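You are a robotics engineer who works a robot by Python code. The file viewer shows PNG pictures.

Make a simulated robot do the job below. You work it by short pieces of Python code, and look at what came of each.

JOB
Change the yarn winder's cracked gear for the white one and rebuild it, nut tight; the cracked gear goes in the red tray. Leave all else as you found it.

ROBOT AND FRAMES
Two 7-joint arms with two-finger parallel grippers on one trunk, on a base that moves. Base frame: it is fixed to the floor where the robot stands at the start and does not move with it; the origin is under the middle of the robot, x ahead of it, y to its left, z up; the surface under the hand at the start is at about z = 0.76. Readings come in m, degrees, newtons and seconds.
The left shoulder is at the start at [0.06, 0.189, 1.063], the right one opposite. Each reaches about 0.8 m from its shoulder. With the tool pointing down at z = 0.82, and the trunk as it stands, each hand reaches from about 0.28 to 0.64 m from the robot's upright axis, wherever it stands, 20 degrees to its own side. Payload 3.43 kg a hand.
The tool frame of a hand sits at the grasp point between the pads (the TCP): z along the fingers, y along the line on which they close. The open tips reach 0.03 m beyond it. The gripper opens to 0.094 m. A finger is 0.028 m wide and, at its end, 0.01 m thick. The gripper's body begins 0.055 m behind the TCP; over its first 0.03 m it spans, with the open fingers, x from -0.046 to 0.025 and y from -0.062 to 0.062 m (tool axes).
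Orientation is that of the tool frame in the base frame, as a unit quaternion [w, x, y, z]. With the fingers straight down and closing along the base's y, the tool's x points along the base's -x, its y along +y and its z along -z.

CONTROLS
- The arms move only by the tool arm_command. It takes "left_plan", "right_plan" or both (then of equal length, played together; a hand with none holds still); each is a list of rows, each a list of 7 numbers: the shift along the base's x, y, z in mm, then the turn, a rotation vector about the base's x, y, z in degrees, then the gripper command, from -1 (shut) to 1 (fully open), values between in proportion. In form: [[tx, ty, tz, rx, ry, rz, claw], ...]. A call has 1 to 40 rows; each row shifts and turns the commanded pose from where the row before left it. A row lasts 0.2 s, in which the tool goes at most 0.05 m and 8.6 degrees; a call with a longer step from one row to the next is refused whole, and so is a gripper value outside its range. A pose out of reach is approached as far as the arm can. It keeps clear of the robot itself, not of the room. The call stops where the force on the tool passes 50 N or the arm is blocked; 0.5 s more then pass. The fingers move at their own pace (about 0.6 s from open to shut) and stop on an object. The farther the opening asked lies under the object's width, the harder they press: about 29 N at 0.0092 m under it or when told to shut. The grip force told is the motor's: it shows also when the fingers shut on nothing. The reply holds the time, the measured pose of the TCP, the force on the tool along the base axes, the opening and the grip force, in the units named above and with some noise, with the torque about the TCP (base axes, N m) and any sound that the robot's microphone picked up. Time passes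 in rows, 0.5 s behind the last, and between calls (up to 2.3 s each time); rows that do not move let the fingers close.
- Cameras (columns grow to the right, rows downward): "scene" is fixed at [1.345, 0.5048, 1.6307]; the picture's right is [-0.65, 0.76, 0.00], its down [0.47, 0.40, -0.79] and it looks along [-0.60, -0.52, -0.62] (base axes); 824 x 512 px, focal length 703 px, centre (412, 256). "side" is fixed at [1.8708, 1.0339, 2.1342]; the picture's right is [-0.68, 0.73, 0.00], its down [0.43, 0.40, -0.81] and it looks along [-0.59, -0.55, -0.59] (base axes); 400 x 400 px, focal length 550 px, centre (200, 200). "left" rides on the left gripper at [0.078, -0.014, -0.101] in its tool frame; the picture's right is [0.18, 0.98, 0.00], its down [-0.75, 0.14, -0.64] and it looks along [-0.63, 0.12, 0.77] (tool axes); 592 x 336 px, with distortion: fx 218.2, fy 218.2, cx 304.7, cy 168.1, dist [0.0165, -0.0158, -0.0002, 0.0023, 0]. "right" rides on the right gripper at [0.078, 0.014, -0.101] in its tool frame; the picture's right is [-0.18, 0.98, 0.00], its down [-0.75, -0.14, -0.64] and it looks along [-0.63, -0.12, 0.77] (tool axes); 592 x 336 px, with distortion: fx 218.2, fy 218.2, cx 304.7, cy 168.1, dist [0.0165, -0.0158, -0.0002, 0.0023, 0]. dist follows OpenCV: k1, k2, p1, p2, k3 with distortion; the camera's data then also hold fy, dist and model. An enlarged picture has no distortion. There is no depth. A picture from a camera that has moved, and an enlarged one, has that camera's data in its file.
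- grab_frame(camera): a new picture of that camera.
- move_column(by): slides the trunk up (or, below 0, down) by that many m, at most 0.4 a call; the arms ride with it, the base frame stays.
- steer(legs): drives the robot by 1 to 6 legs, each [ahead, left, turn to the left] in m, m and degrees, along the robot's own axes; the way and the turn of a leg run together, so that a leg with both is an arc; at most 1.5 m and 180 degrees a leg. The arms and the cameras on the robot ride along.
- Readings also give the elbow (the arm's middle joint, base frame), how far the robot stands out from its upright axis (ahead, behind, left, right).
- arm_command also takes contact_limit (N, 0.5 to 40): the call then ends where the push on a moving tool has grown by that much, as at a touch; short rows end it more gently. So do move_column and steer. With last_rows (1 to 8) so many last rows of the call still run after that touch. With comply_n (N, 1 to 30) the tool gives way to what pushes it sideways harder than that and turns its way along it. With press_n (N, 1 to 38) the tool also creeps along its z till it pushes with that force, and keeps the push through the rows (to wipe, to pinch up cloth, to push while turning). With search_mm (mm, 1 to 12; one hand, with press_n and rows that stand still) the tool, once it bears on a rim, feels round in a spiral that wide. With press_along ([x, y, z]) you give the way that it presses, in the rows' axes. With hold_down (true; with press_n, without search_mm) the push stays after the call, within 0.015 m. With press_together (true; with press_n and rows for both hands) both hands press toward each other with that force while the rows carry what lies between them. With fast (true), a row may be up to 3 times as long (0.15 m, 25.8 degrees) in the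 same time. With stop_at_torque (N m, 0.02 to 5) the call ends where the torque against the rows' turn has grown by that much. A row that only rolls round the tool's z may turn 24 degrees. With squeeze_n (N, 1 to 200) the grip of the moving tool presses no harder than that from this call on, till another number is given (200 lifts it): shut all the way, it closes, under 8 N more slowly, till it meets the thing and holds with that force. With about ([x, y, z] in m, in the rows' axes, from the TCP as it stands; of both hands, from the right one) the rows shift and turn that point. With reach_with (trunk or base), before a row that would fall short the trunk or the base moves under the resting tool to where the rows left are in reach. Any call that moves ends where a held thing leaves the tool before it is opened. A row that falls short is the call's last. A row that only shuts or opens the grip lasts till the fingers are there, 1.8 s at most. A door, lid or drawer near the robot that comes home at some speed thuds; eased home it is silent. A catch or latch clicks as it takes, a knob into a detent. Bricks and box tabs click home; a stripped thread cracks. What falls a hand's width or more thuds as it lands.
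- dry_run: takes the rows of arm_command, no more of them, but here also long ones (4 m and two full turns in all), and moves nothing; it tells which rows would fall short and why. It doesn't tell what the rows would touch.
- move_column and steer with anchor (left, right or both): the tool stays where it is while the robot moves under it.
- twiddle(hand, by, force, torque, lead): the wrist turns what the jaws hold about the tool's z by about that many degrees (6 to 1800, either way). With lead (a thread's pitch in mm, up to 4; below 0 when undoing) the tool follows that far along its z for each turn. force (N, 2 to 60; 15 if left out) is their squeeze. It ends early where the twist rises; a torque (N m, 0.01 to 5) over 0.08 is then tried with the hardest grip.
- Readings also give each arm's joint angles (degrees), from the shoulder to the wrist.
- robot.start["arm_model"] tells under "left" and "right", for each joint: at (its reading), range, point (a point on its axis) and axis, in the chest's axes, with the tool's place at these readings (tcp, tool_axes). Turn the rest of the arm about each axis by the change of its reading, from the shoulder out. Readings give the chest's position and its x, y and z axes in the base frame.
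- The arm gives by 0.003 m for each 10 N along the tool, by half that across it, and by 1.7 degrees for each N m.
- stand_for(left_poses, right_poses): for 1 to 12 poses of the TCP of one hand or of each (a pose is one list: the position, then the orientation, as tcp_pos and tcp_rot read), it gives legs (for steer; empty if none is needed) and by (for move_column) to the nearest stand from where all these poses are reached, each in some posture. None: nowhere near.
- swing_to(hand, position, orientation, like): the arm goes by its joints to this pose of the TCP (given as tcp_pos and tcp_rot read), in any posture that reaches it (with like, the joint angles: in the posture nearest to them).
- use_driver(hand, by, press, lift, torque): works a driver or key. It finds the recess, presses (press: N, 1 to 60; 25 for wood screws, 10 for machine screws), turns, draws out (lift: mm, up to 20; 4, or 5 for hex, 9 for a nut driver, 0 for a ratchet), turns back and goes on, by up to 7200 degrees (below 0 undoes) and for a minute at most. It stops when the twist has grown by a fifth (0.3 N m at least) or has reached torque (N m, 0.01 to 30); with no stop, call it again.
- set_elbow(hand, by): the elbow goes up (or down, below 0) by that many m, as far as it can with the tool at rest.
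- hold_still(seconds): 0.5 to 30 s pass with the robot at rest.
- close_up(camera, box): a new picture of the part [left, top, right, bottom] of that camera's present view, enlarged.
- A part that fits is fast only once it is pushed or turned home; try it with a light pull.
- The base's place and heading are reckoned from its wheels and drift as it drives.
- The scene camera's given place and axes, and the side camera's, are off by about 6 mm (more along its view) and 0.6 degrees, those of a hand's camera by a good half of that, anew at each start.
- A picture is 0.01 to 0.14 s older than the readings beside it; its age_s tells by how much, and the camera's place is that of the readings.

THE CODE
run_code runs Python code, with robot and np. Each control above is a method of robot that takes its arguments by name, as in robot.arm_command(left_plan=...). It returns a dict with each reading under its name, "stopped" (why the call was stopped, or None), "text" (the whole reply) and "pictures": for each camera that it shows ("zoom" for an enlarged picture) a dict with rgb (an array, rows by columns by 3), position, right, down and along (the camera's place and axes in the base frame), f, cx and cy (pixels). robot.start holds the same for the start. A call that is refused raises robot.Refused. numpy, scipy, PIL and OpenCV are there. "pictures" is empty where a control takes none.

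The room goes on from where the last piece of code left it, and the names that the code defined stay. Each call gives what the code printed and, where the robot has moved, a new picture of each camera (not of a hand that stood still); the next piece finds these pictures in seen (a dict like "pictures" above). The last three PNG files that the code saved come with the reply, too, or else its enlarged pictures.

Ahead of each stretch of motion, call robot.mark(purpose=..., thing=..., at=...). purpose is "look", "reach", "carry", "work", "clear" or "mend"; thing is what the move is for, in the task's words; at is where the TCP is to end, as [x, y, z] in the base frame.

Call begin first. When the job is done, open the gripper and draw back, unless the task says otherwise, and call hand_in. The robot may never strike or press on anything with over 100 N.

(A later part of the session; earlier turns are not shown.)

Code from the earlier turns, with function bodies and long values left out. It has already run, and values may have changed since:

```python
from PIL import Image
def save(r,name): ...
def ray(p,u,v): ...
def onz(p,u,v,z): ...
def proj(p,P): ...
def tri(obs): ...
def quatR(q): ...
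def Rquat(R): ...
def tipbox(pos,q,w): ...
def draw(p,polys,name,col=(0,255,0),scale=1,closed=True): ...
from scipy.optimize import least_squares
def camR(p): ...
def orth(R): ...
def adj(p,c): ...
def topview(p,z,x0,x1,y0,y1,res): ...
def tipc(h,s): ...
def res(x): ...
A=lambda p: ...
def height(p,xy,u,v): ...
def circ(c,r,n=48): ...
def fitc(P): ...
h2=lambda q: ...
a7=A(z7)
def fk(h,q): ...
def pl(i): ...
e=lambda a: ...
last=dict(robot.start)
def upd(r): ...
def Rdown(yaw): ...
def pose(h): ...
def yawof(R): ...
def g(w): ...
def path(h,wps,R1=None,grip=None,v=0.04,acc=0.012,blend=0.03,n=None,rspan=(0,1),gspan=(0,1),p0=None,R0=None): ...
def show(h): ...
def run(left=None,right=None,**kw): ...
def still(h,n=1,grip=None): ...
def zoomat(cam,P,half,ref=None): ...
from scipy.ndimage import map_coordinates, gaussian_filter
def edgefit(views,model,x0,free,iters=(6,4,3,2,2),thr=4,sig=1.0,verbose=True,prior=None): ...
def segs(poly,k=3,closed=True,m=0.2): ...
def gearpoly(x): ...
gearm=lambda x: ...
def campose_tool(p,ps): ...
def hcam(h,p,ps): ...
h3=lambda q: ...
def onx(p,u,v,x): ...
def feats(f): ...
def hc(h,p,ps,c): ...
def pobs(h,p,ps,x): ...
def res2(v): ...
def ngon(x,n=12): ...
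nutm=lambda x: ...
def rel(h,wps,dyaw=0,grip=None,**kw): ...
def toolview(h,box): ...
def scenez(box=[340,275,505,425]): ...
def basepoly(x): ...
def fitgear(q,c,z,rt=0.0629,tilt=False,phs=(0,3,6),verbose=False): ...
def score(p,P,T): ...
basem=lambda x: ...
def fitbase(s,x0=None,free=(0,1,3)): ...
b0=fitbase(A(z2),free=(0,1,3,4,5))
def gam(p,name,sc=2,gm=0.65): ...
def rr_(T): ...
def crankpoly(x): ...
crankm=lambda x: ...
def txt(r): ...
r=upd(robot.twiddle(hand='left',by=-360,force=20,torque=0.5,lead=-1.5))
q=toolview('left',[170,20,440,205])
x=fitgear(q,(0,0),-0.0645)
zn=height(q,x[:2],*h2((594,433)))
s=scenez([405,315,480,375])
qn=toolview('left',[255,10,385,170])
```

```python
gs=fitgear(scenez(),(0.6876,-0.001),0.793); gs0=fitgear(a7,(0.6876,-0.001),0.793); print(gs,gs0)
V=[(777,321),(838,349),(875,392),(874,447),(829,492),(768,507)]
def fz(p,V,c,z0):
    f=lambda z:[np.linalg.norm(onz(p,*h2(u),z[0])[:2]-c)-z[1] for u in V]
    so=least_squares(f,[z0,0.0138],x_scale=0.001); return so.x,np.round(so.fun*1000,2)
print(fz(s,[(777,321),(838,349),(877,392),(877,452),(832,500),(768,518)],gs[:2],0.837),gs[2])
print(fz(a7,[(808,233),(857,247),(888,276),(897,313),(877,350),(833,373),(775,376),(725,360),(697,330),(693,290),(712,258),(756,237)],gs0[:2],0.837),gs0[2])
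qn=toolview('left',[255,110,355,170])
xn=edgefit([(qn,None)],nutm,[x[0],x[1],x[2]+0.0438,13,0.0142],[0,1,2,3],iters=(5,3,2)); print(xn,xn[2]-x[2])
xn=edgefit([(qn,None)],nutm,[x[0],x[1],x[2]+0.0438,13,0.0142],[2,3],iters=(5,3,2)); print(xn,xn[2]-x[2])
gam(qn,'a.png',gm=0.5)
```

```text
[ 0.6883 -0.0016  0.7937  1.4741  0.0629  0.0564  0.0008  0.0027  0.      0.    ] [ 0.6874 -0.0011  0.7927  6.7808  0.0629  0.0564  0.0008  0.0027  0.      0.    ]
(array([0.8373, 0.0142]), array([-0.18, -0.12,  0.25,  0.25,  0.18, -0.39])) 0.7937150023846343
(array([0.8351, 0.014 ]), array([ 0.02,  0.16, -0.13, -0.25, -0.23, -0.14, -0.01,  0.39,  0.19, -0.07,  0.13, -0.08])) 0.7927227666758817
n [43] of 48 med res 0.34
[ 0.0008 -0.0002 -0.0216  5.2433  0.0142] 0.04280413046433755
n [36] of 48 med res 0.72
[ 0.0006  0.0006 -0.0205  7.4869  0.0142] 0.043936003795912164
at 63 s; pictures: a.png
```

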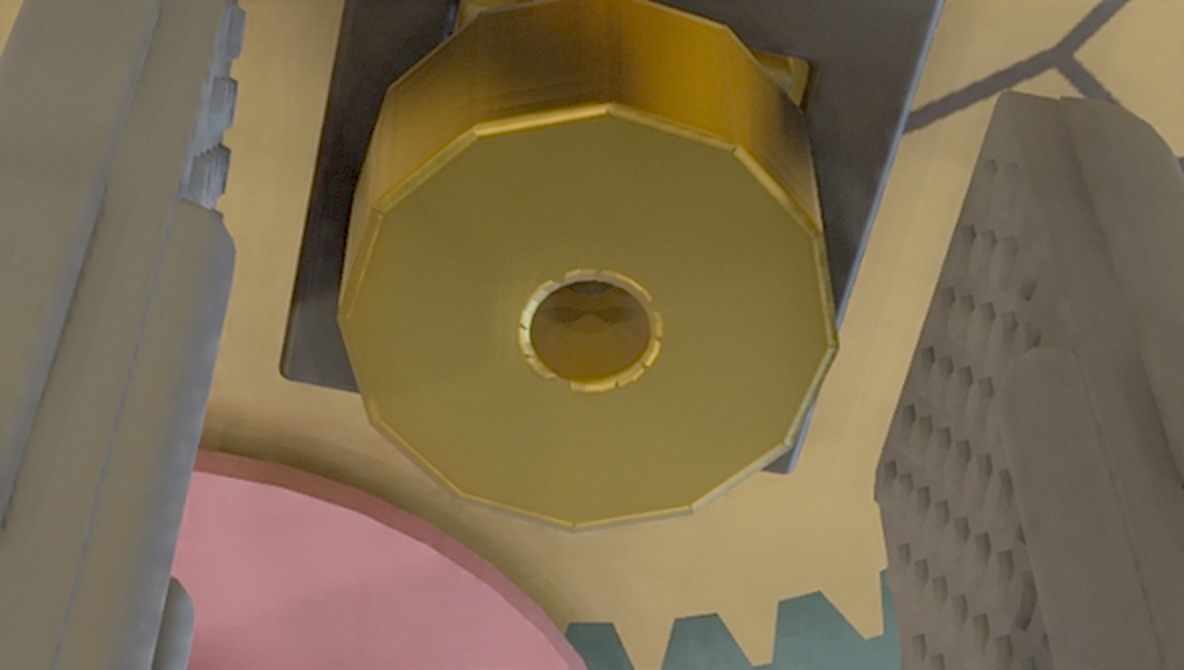

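```python
robot.mark(purpose='work',thing='nut',at=[0.696,0.004,0.865])
r=upd(robot.twiddle(hand='left',by=-1800,force=15,torque=0.3,lead=-1.05)); show('left'); txt(r)
q=toolview('left',[170,20,440,205]); x=fitgear(q,(0,0),0.7947-last['left_tcp_pos'][2]); print('gear',x)
gam(q,'a.png'); s=scenez(); print(fitbase(s,b0)); s=scenez([400,305,485,380]); gam(s,'b.png',1)
```

```text
left t 132.9 pos [0.697  0.0038 0.8634] yaw 23.2 tilt [0.09 0.14] F [0.7, -0.6, -1.1] M [0.0, -0.01, 0.01] w 0.0408 gf 0.0 q [-23.7, 46.6, 30.4, 75.2, 0.3, 27.9, 143.4] stopped: None
['t: 132.9', 'fingers rolled: -1000.0', 'strokes: 7']
gear [-0.0002 -0.0002 -0.0683  1.8933  0.0629  0.0564  0.0008  0.0027  0.      0.    ]
n [49] of 56 med res 0.20
[ 0.6881 -0.0409  0.785  -1.6412  0.0683  0.1089]
at 133 s; pictures: scene, left, side, a.png, b.png
```

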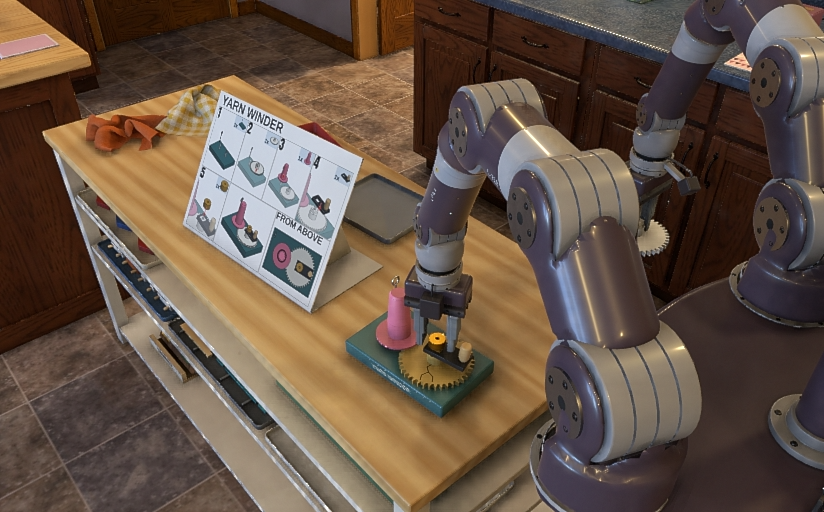

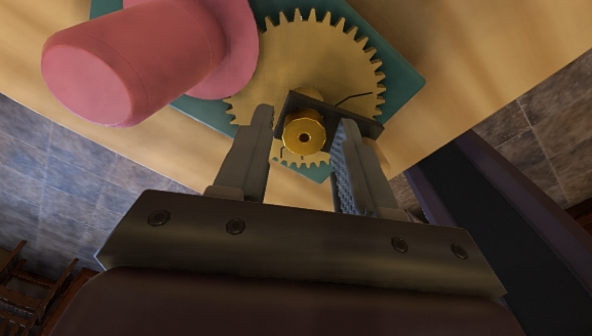

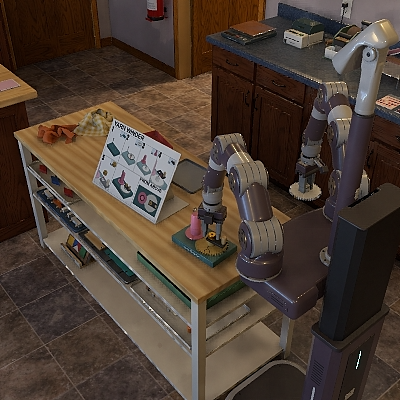

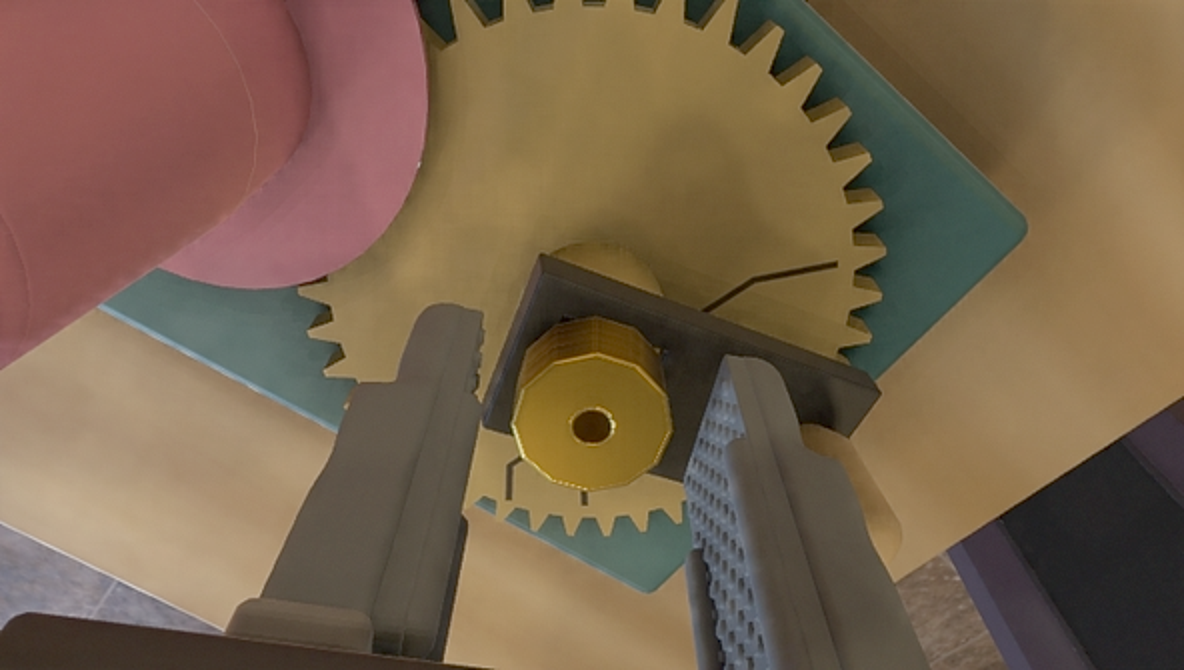

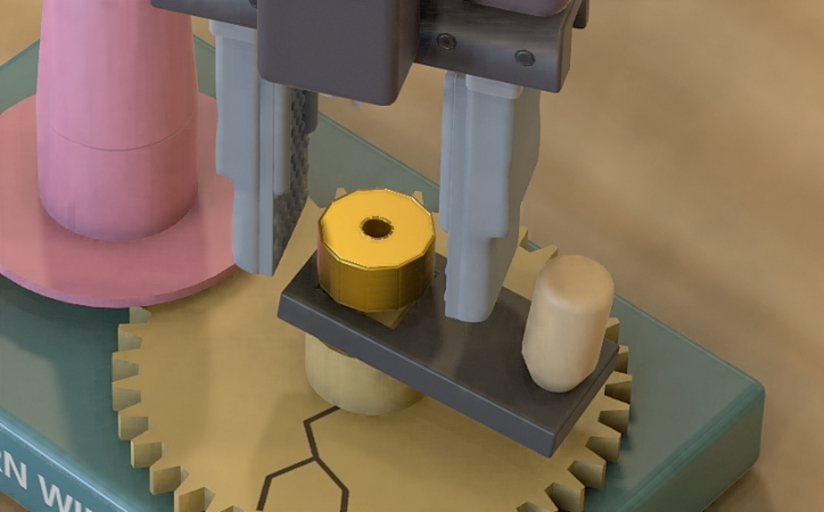

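```python
print(r['stopped']); zn=height(q,x[:2],*h2((593,426))); print('nut over gear',zn-x[2],zn)
r=upd(robot.twiddle(hand='left',by=-1800,force=15,torque=0.3,lead=-1.0)); show('left'); txt(r)
q=toolview('left',[170,20,440,205]); x=fitgear(q,(0,0),0.7947-last['left_tcp_pos'][2]); print('gear',x)
gam(q,'a.png'); s=scenez(); print(fitbase(s,b0)); s=scenez([400,305,485,380]); gam(s,'b.png',1)
```

```text
None
nut over gear 0.04553931840178237 -0.022770568181461157
left t 152.9 pos [0.6962 0.0041 0.8651] yaw -108.4 tilt [0.01 0.57] F [0.9, -0.3, -0.6] M [0.0, -0.01, 0.0] w 0.0404 gf 0.0 q [-23.6, 46.4, 30.6, 74.8, 0.8, 28.6, 11.2] stopped: the twist at the wrist rose to the torque asked for
['t: 152.9', 'fingers rolled: -45.0', 'strokes: 2', 'stopped: the twist at the wrist rose to the torque asked for']
gear [ 0.      0.     -0.0697  1.9194  0.0629  0.0564  0.0008  0.0027  0.      0.    ]
n [48] of 56 med res 0.18
[ 0.688  -0.0409  0.785  -1.6138  0.0683  0.1089]
at 153 s; pictures: scene, left, side, a.png, b.png
```

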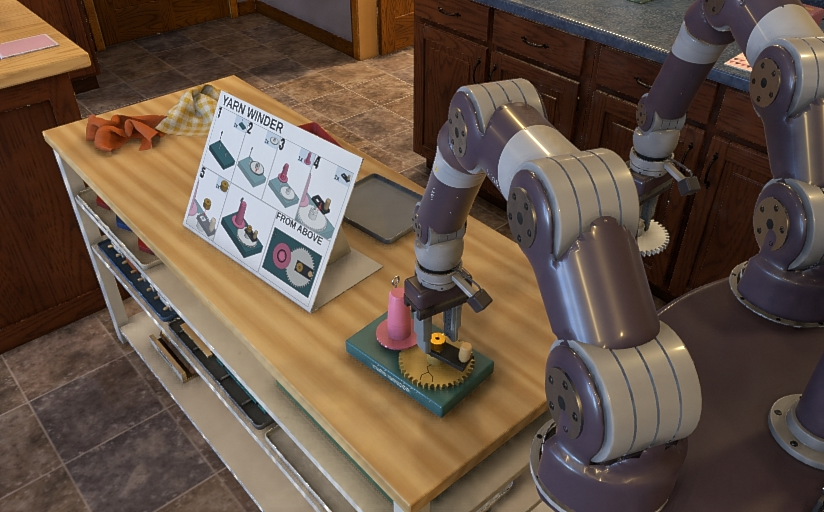

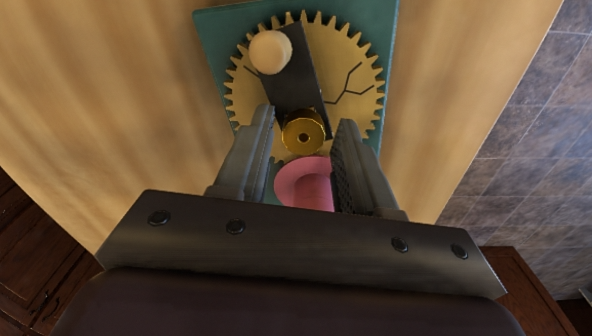

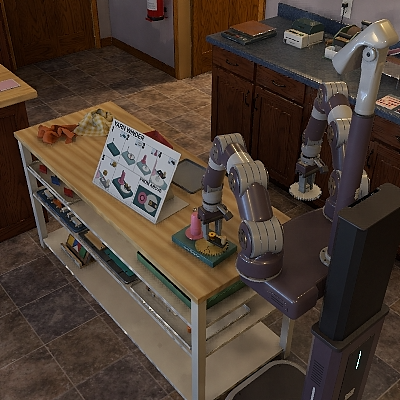

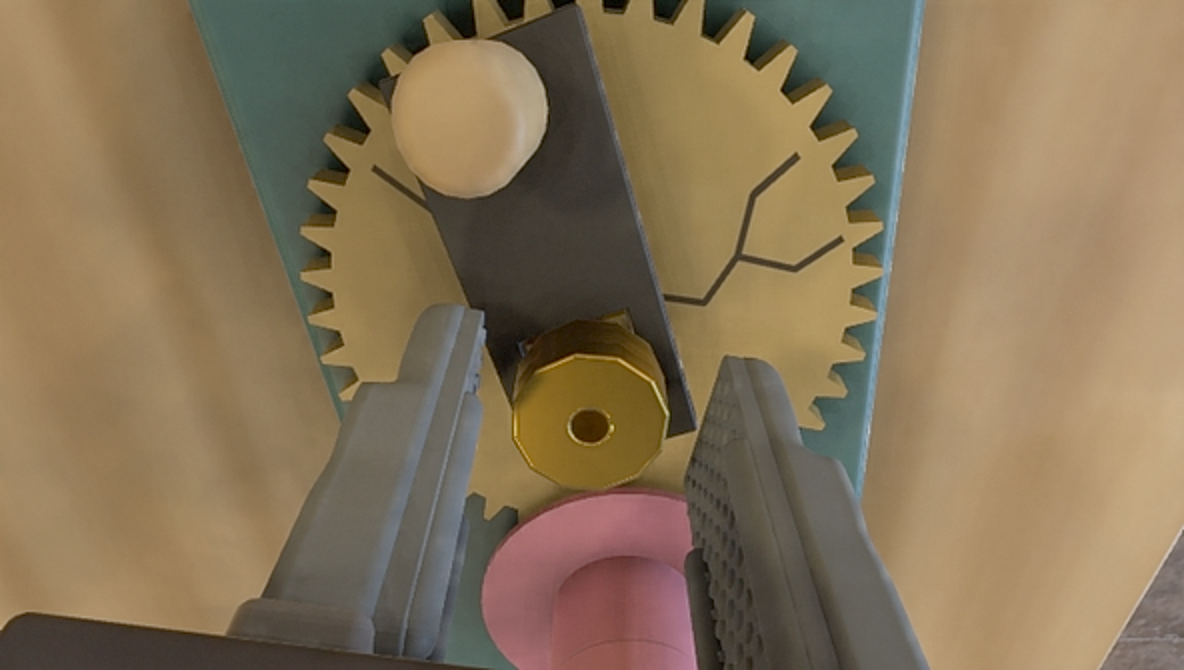

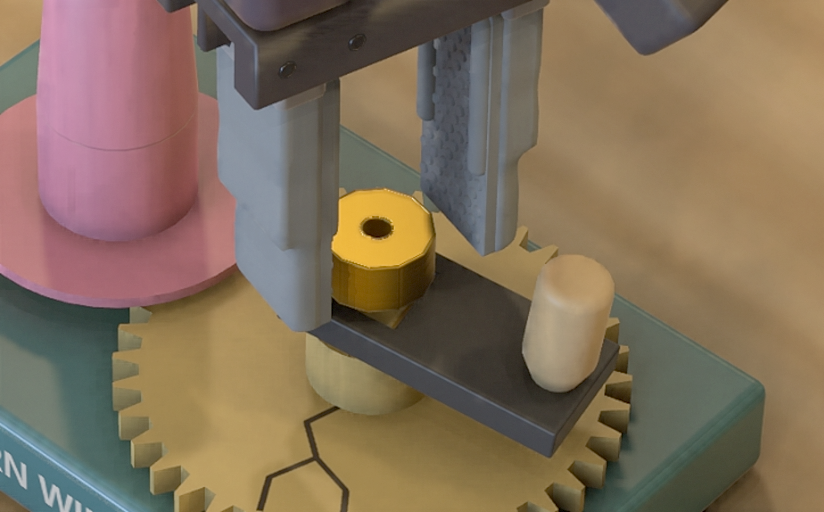

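```python
gs=fitgear(scenez(),(0.6876,-0.001),0.793); print(gs)
print('scene nut',height(s,gs[:2],377,227)-gs[2], onz(s,377,227,height(s,gs[:2],377,227))[:2]-gs[:2],'orig',height(a7,gs0[:2],*h2((794,301)))-gs0[2])
zn=height(q,x[:2],*h2((590,426))); print('hand nut',zn-x[2],zn,onz(q,*h2((590,426)),zn)[:2]-x[:2])
s=scenez([420,325,456,361]); gam(s,'b.png',2,0.55)
qn=toolview('left',[255,100,355,165]); gam(qn,'a.png',gm=0.5)
print(r['text'])
```

```text
[ 0.6876 -0.0017  0.7931  1.5693  0.0629  0.0564  0.0008  0.0027  0.      0.    ]
scene nut 0.04622408386129051 [-0.0002  0.0002] orig 0.043003871872562494
hand nut 0.046019483022570445 -0.02365511877560668 [-0.0002  0.    ]
t: 152.9
left_tcp_pos: [0.6962, 0.0041, 0.8651]
left_tcp_rot: [-0.004, 0.811, 0.585, 0.003]
left_contact_force: [0.9, -0.3, -0.6]
left_mean force: [0.31, -0.13, 0.24]
left_moment: [0.0, -0.01, 0.0]
left_gripper_width: 0.0404
left_grip_force: 0.0
left_joint angles: [-23.6, 46.4, 30.6, 74.8, 0.8, 28.6, 11.2]
left_elbow: [0.7754, 0.137, 1.2941]
right_tcp_pos: [0.2865, 0.1279, 0.9236]
right_tcp_rot: [0.0, 0.756, 0.654, 0.0]
right_contact_force: [0.2, -0.8, -2.0]
right_mean force: [0.07, 0.04, -1.04]
right_moment: [-0.02, -0.04, -0.02]
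right_gripper_width: 0.0309
right_grip_force: 29.1
right_joint angles: [34.0, 36.6, 22.3, 97.0, -0.3, 24.0, -32.4]
right_elbow: [0.3813, 0.2336, 1.3605]
trunk travel left (down, up): [-0.754, 0.236]
robot x, y, heading: [0.738, 0.4658, -96.9]
stands out: [0.514, 0.247, 0.274, 0.461]
chest position: [0.7371, 0.4597, 1.1819]
chest axes: [[-0.1184, -0.993, -0.002], [0.993, -0.1184, 0.0014], [-0.0016, -0.0018, 1.0]]
fingers rolled: -45.0
strokes: 2
stopped: the twist at the wrist rose to the torque asked for
at 153 s; pictures: b.png, a.png
```

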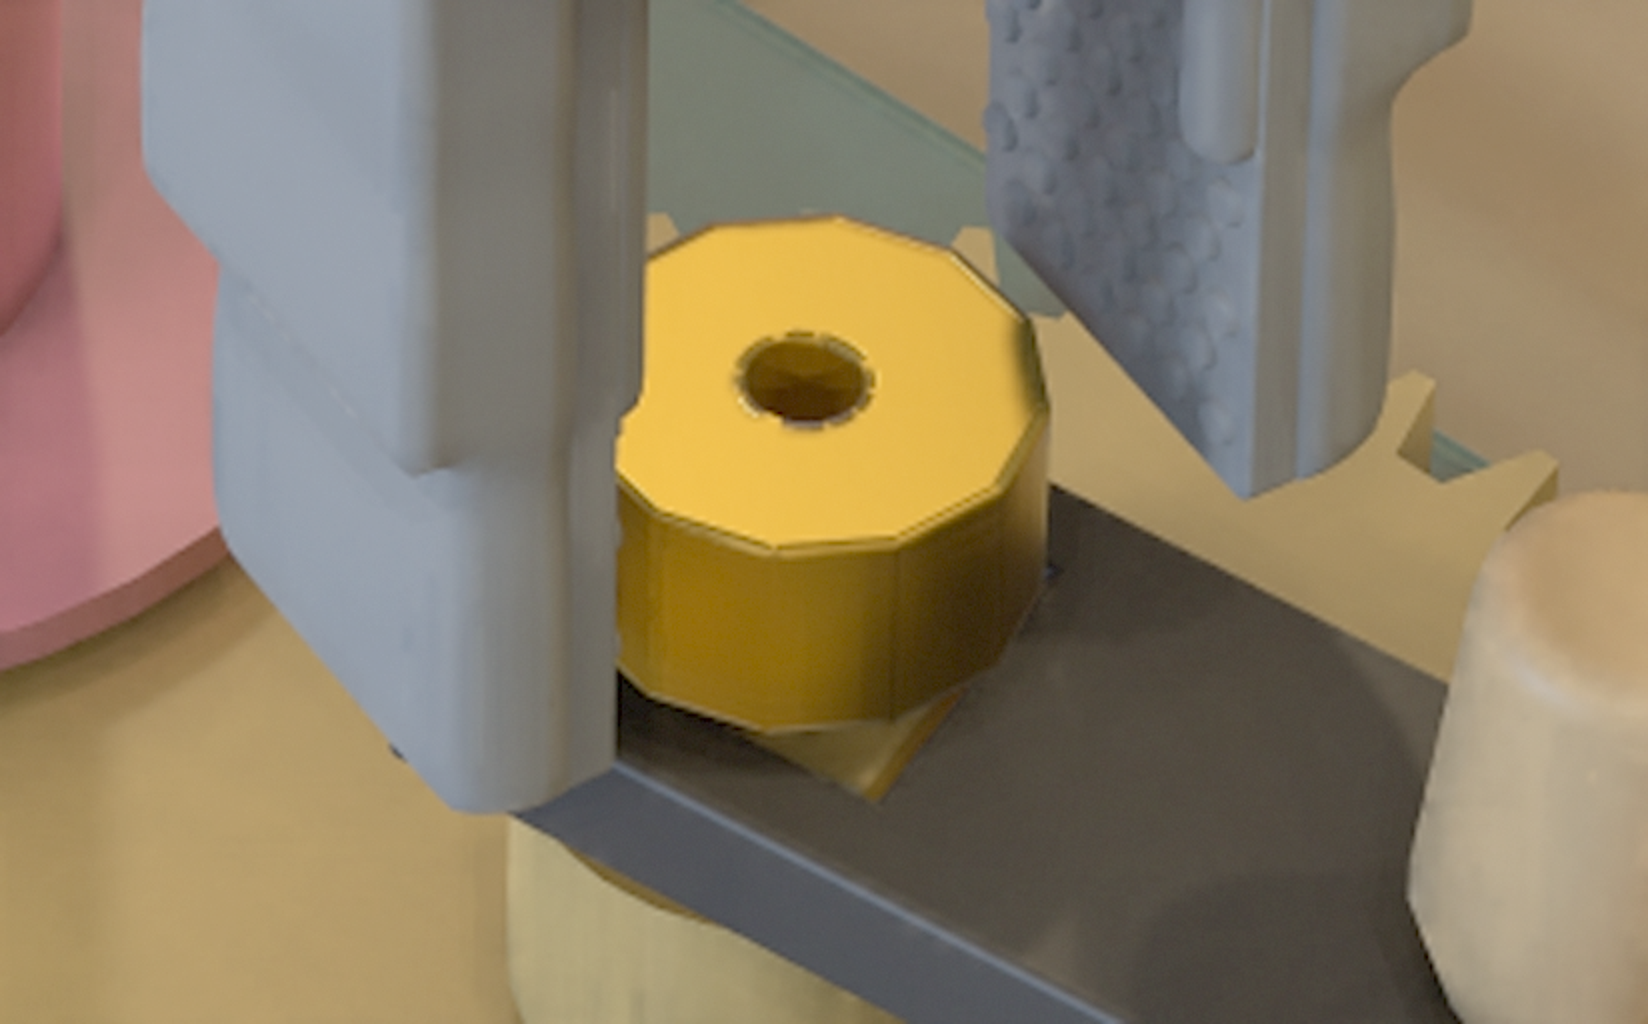

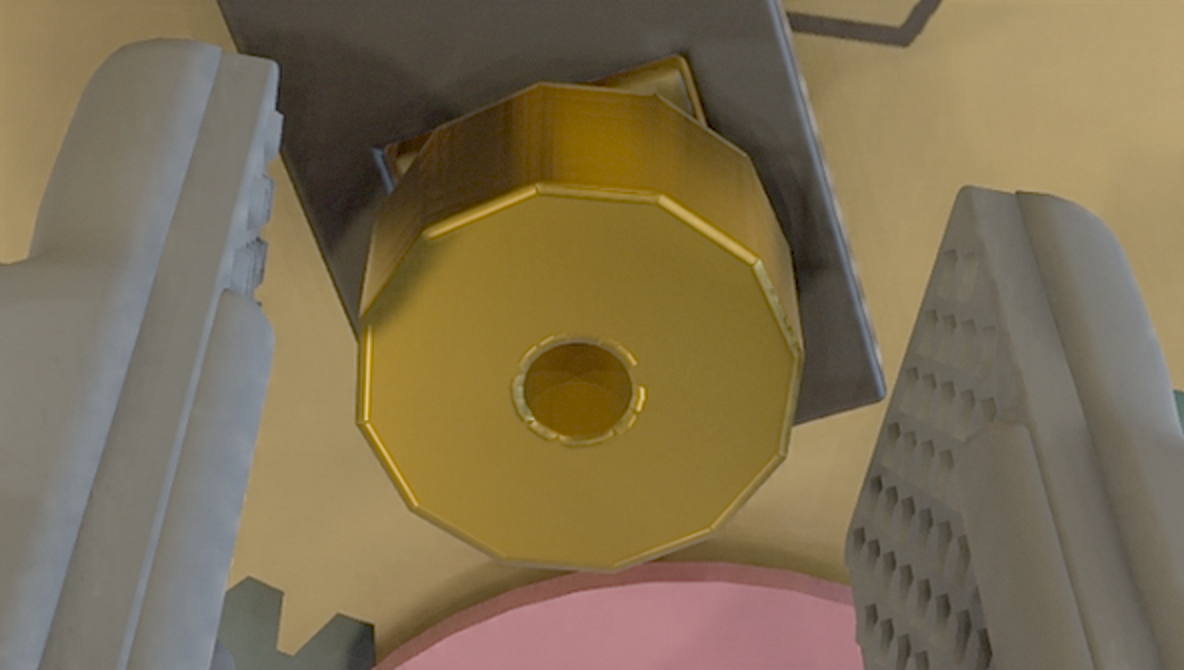

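```python
V=np.array([onz(qn,*h2(u),-0.0238) for u in [(539,184),(662,195),(760,258),(804,349),(787,455),(715,531),(612,572),(498,558),(411,506),(358,422),(362,322),(424,232)]])
c,r_,e_=fitc(V); phn=np.angle(np.exp(12j*(np.arctan2(V[:,1]-c[1],V[:,0]-c[0])-np.radians(15))).mean(),deg=True)/12; print(c,r_,phn)
y0=yawof(pose('left')[1]); dy=(phn-(y0+90)+15)%30-15; print(y0,dy)
robot.mark(purpose='work',thing='nut',at=[0.696,0.004,0.861])
r=run(left=[[0,0,-2,0,0,dy/2,g(0.036)],[0,0,-1.8,0,0,dy/2,g(0.032)],[0,0,0,0,0,0,-1.0]])
r=run(left=[[0,0,1.5,0,0,0,-1.0]]*4,contact_limit=4)
q=toolview('left',[170,20,440,205]); x=fitgear(q,(0,0),0.7947-last['left_tcp_pos'][2]); print('gear',x)
gam(q,'a.png'); s=scenez([400,305,485,380]); gam(s,'b.png',1)
```

```text
[-0.0002 -0.    ] 0.013963664875399266 -12.927233052092653
-108.3926026887822 5.465369636689552
left t 154.2 pos [0.6969 0.0044 0.8607] yaw -103.4 tilt [-0.18  0.59] F [0.8, 0.0, -0.7] M [-0.07, 0.01, -0.12] w 0.0259 gf 28.6 q [-23.6, 46.9, 30.8, 74.6, 0.9, 27.9, 16.1] stopped: None
  >> left joints allow a turn about the tool's z of: [190.0, -150.0]
left t 155.2 pos [0.6969 0.0044 0.8607] yaw -103.4 tilt [-0.18  0.59] F [1.3, 1.1, -0.4] M [-0.01, -0.02, -0.12] w 0.0259 gf 28.5 q [-23.6, 47.0, 30.8, 74.5, 0.9, 28.0, 16.2] stopped: stopped in row 3 (left hand): the force on the tool changed by as much as was asked; the commanded pose now lies on the row's line, as far along as the tool got
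  >> left joints allow a turn about the tool's z of: [190.0, -150.0] | stopped in row 3 (left hand): the force on the tool changed by as much as was asked; the commanded pose now lies on the row's line, as far along as the tool got
gear [ 0.     -0.     -0.065   1.9027  0.0629  0.0564  0.0008  0.0027  0.      0.    ]
at 155 s; pictures: scene, left, side, a.png, b.png
```

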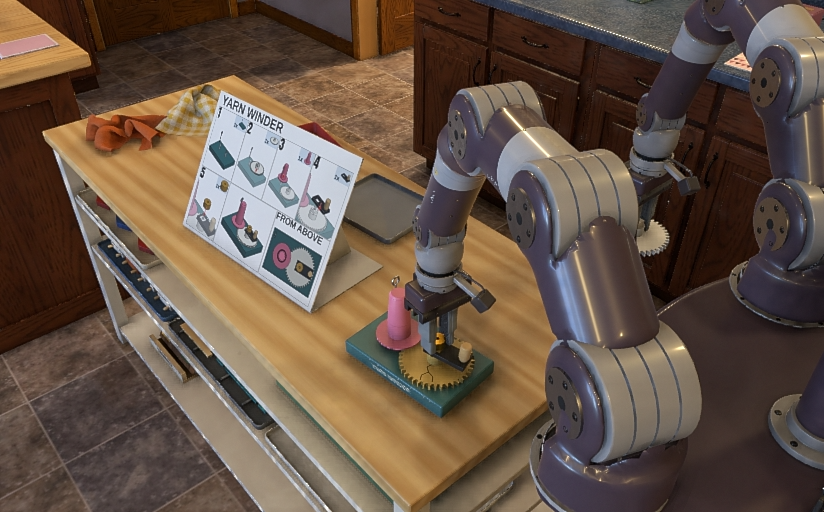

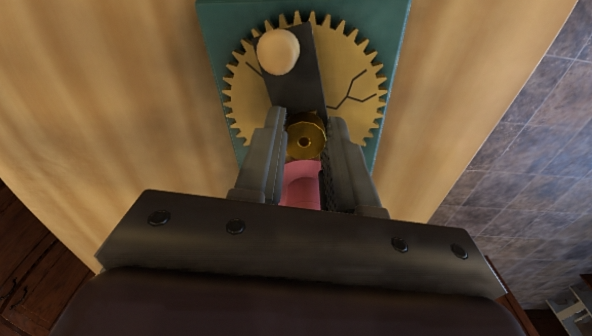

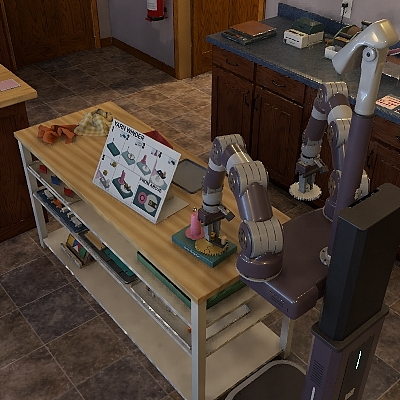

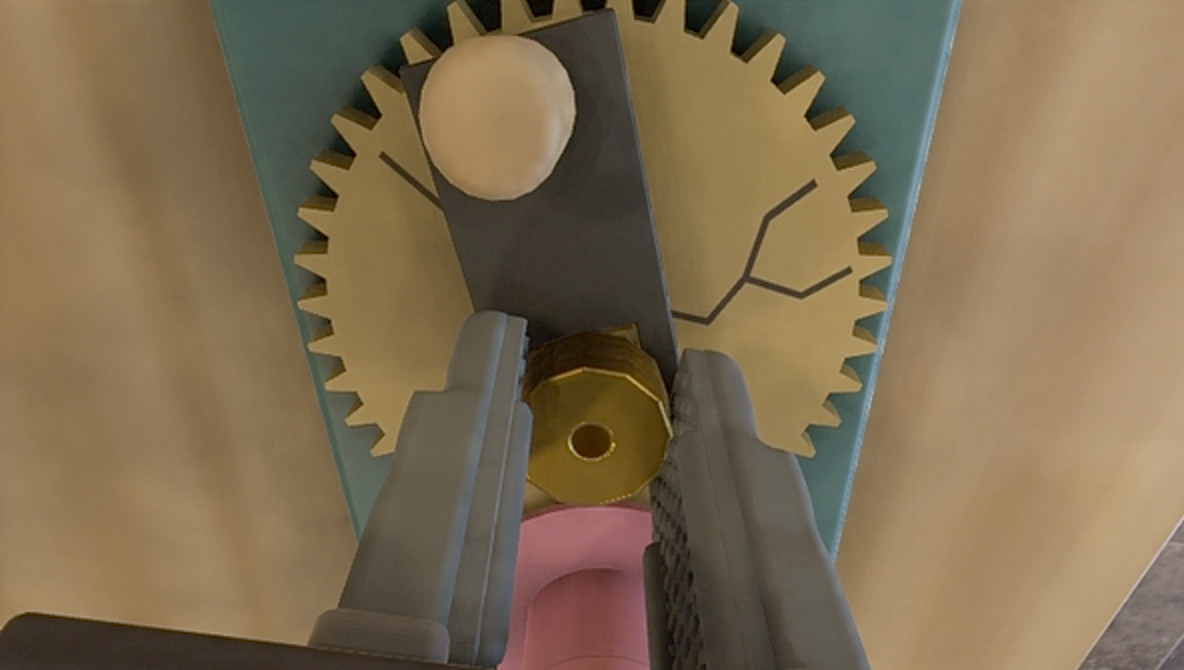

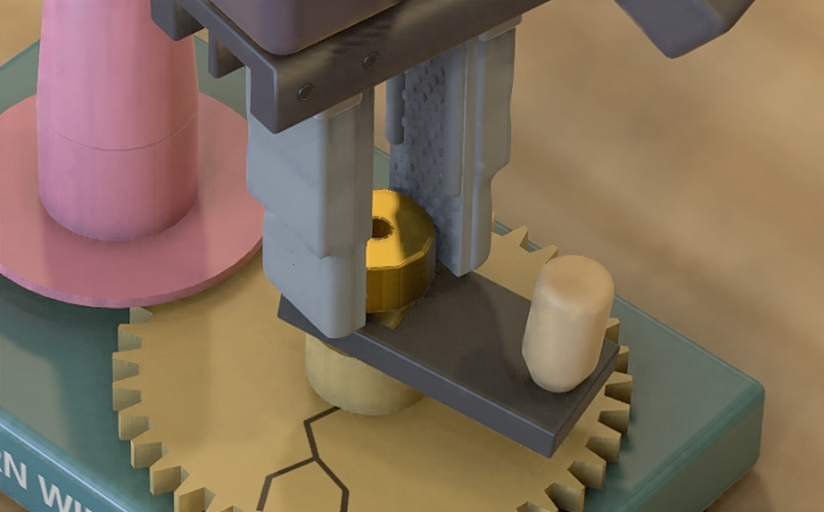

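```python
robot.mark(purpose='work',thing='nut',at=[0.696,0.004,0.862])
r=run(left=[[0,0,a/360*1.0,0,0,a,-1.0] for a in (3,5,6,8,8,8,8,8,6)],stop_at_torque=0.4)
q=toolview('left',[170,20,440,205]); x=fitgear(q,(0,0),0.7947-last['left_tcp_pos'][2]); print('gear',x)
gam(q,'a.png'); s=scenez(); print(fitbase(s,b0)); s=scenez([400,305,485,380]); gam(s,'b.png',1)
```

```text
left t 158.1 pos [0.6968 0.0041 0.8608] yaw -43.5 tilt [-0.38  0.28] F [1.2, 0.2, 0.5] M [0.0, -0.01, -0.26] w 0.0272 gf 29.1 q [-23.6, 46.9, 30.7, 74.9, 0.7, 27.3, 76.3] stopped: None
  >> left joints allow a turn about the tool's z of: [250.0, -90.0]
gear [-0.0002  0.0004 -0.065   1.8673  0.0629  0.0564  0.0008  0.0027  0.      0.    ]
n [47] of 56 med res 0.22
[ 0.6881 -0.0409  0.785  -1.6718  0.0683  0.1089]
at 158 s; pictures: scene, left, side, a.png, b.png
```

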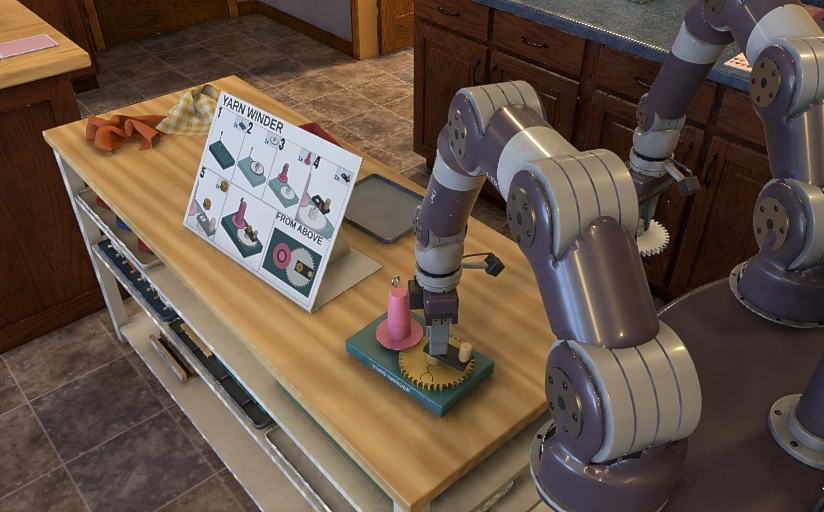

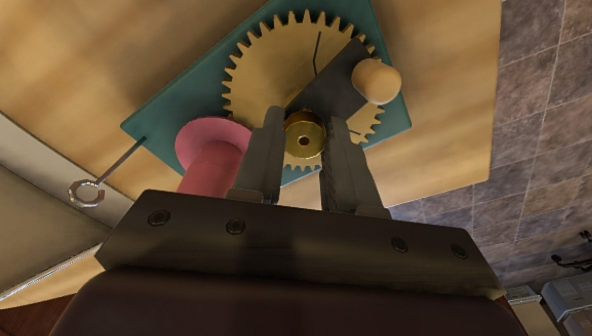

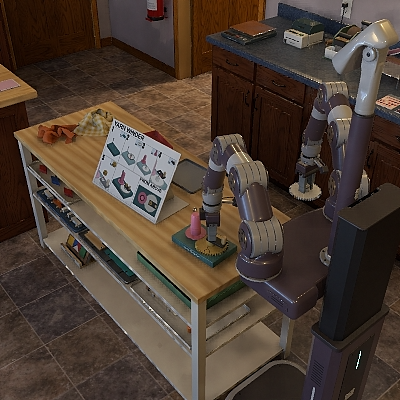

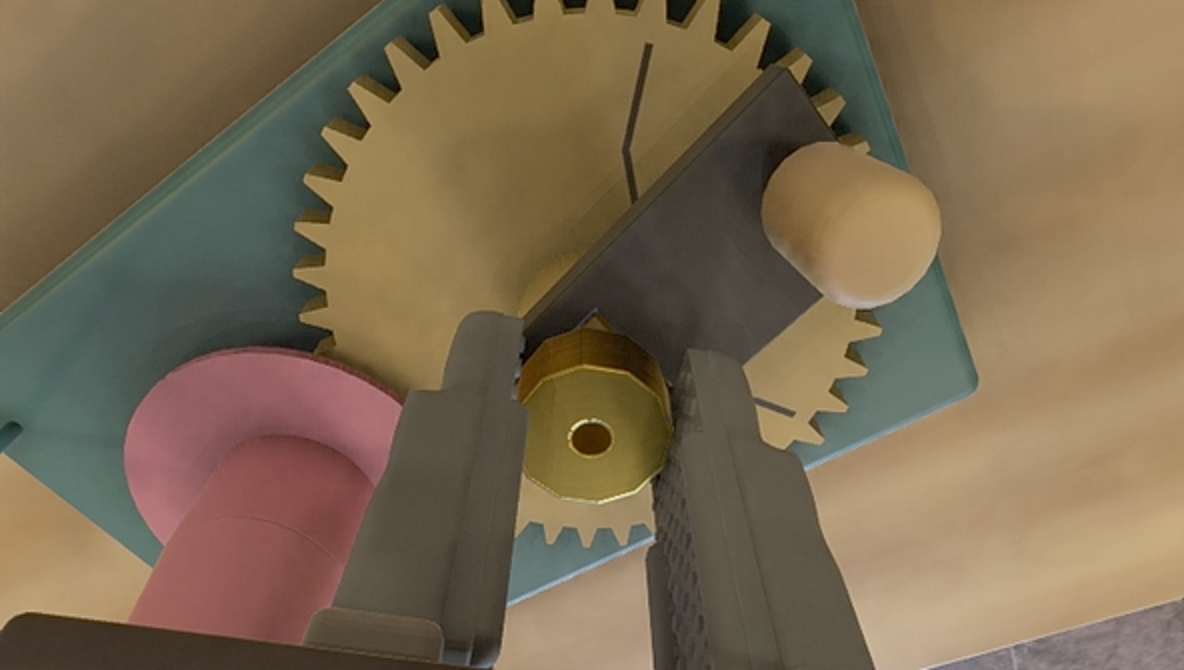

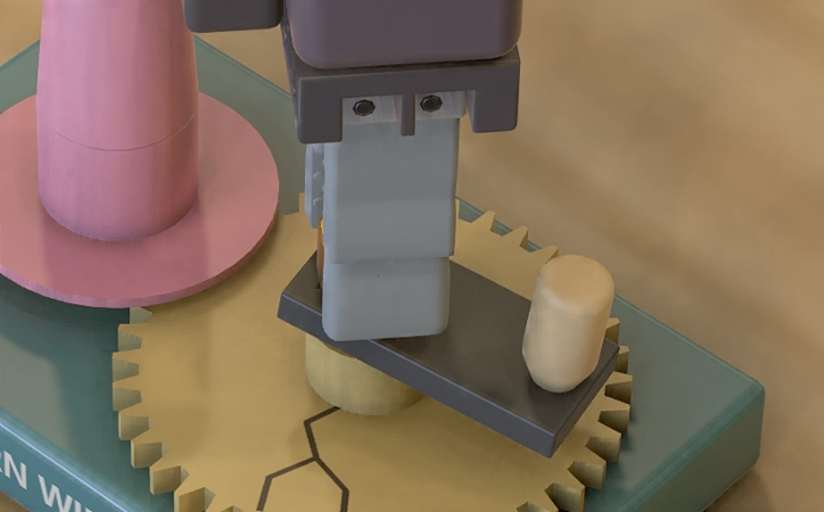

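```python
r=upd(robot.hold_still(seconds=0.5)); show('left')
qn2=toolview('left',[270,110,340,168])
def enh(p,name,sc=2):
    im=p['rgb'].astype(float); gI=im.mean(2); b=gaussian_filter(gI,25); o=np.clip(128+(gaussian_filter(gI,1.2)-b)*12,0,255).astype(np.uint8)
    return np.hstack([np.stack([o]*3,-1),(np.clip((im/255)**0.55,0,1)*255).astype(np.uint8)])
Image.fromarray(np.vstack([enh(qn,''),enh(qn2,'')])).save('a.png')
```

```text
left t 158.6 pos [0.6968 0.0041 0.8608] yaw -43.5 tilt [-0.38  0.28] F [1.8, 0.5, 0.0] M [0.02, -0.01, -0.21] w 0.0271 gf 28.9 q [-23.6, 46.9, 30.7, 74.9, 0.7, 27.3, 76.3] stopped: None
at 159 s; pictures: scene, side, a.png
```

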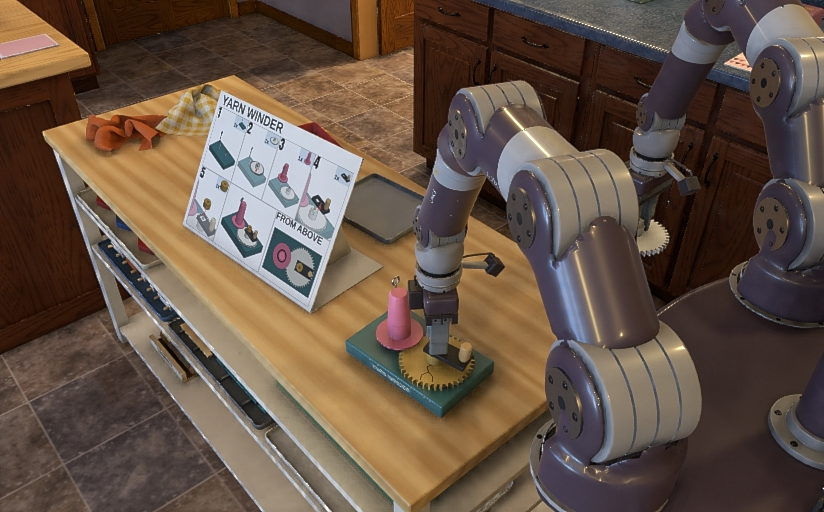

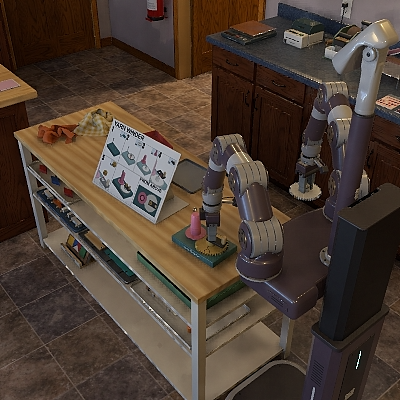

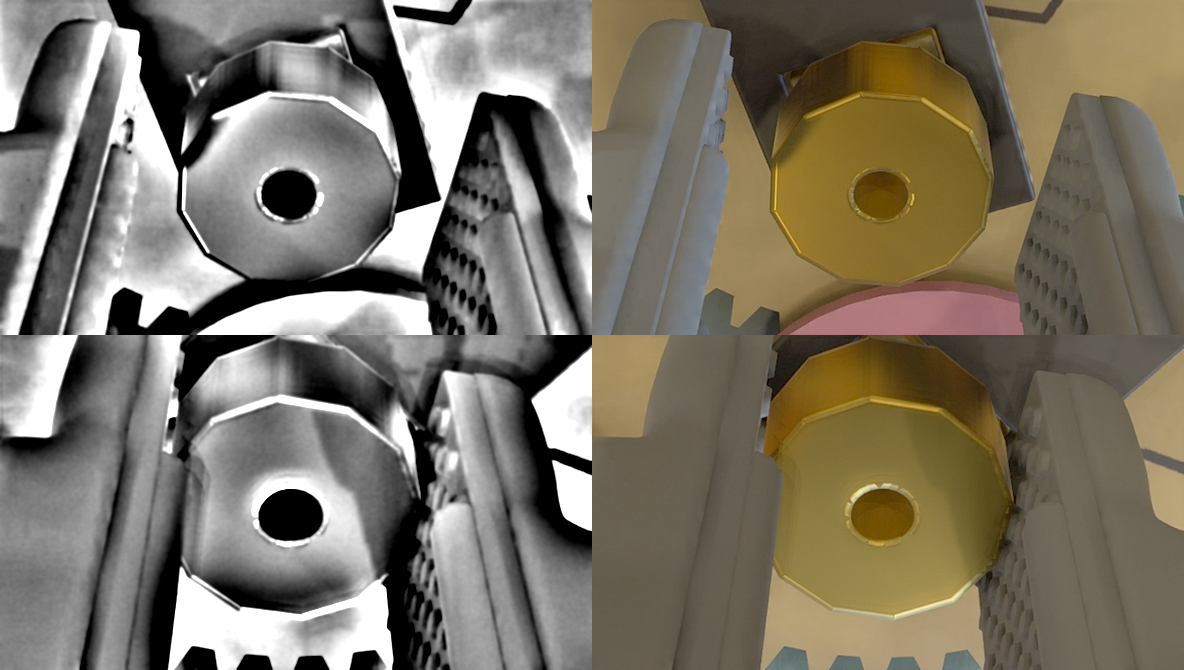

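```python
r=run(left=[[0,0,a/360*1.0,0,0,a,-1.0] for a in (3,5,7,8,8,8,6)],stop_at_torque=0.4)
qn3=toolview('left',[270,110,340,168])
Image.fromarray(np.vstack([enh(qn2,''),enh(qn3,'')])).save('a.png')
q=toolview('left',[170,20,440,205]); x=fitgear(q,(0,0),0.7947-last['left_tcp_pos'][2]); print('gear',x)
s=scenez(); print(fitbase(s,b0)); s=scenez([420,325,456,361]); gam(s,'b.png',1,0.55)
```

```text
left t 160.8 pos [0.6965 0.0043 0.8609] yaw 1.3 tilt [-0.23 -0.23] F [0.7, 0.7, 0.1] M [-0.06, 0.0, -0.24] w 0.0269 gf 28.9 q [-23.7, 46.7, 30.8, 75.2, 0.4, 26.9, 121.5] stopped: None
  >> left joints allow a turn about the tool's z of: [290.0, -50.0]
gear [ 0.0004 -0.0001 -0.0651  1.8387  0.0629  0.0564  0.0008  0.0027  0.      0.    ]
n [45] of 56 med res 0.04
[ 0.6881 -0.0409  0.785  -1.6576  0.0683  0.1089]
at 161 s; pictures: scene, left, side, a.png, b.png
```

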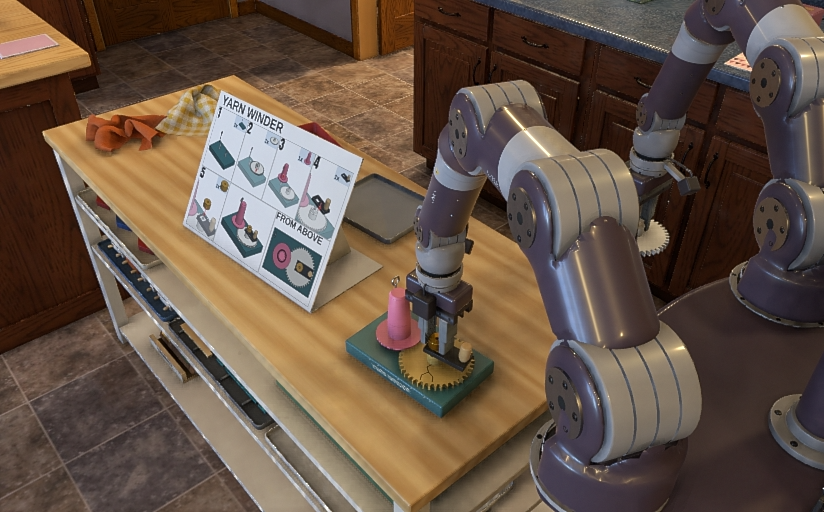

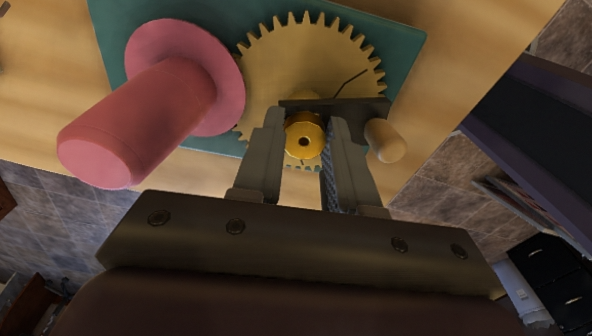

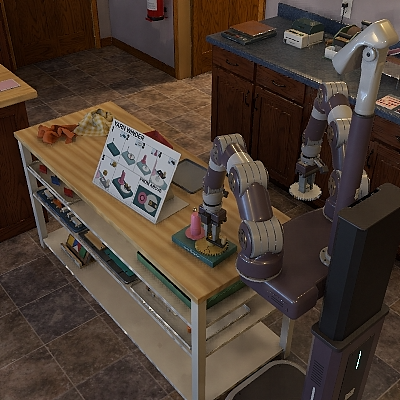

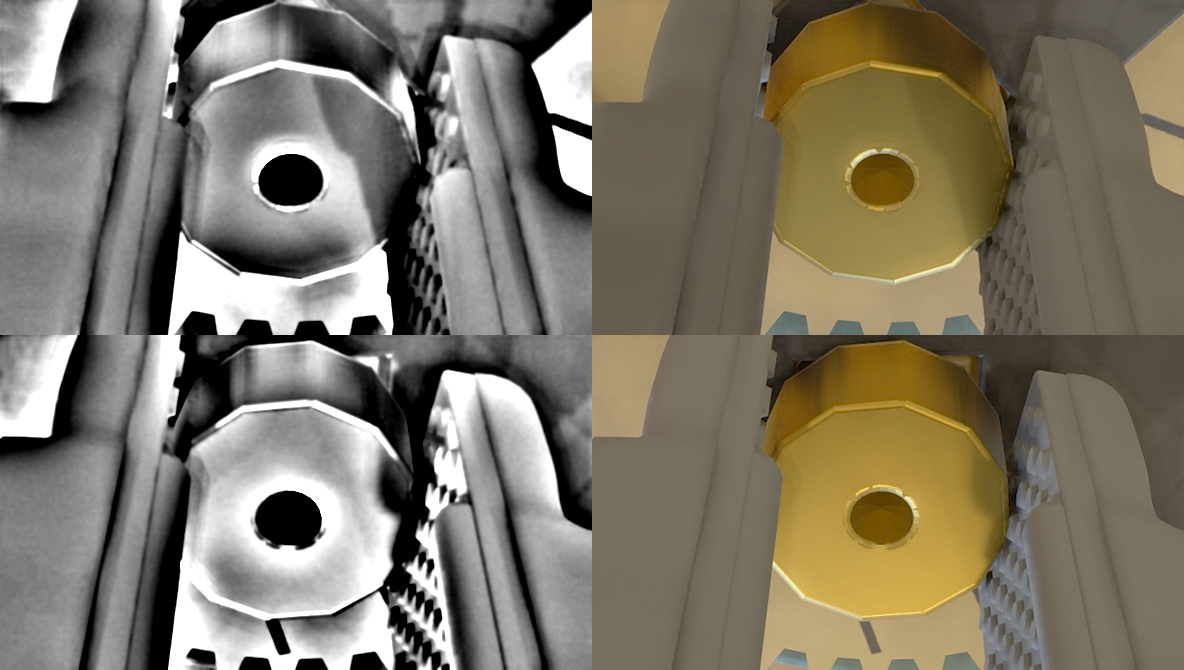

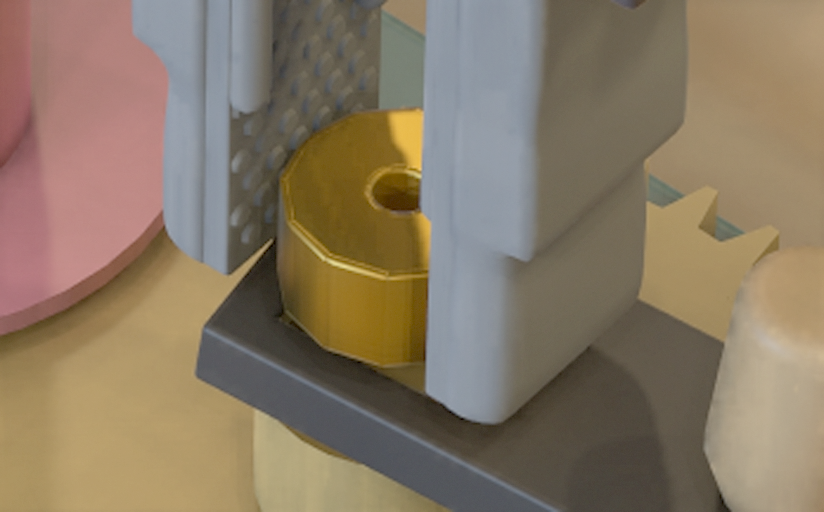

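```python
def nutphase(qn,z):
    best=None
    for ph in (0,7.5,15,22.5):
        xn=edgefit([(qn,None)],nutm,[0,0,z,ph,0.014],[0,1,3],iters=(10,6,4,3,2),verbose=False); sc_=score(qn,*nutm(xn))
        if best is None or sc_>best[0]: best=(sc_,xn)
    xn=best[1]; xn[3]%=30; return xn
print('before',nutphase(qn2,-0.019),nutphase(qn3,-0.019))
robot.mark(purpose='mend',thing='nut',at=[0.696,0.004,0.861])
r=run(left=[[0,0,a/360*0.8,0,0,a,-1.0] for a in (-3,-5,-7,-8,-8,-6,-3)],stop_at_torque=0.7)
qn4=toolview('left',[270,110,340,168]); print('after',nutphase(qn4,-0.019))
Image.fromarray(np.vstack([enh(qn3,''),enh(qn4,'')])).save('a.png')
s=scenez([420,325,456,361]); gam(s,'b.png',1,0.55)
```

```text
before [-0.0004  0.0001 -0.019  14.4708  0.014 ] [-0.      0.     -0.019  17.6367  0.014 ]
left t 162.4 pos [0.6966 0.0043 0.8607] yaw -37.9 tilt [-0.4   0.26] F [-1.7, 3.8, 0.2] M [-0.06, 0.08, 0.01] w 0.0267 gf 28.3 q [-23.5, 46.9, 30.9, 74.8, 1.3, 27.3, 81.1] stopped: None
  >> left joints allow a turn about the tool's z of: [250.0, -90.0]
after [-0.0002  0.     -0.019   5.8223  0.014 ]
at 162 s; pictures: scene, left, side, a.png, b.png
```

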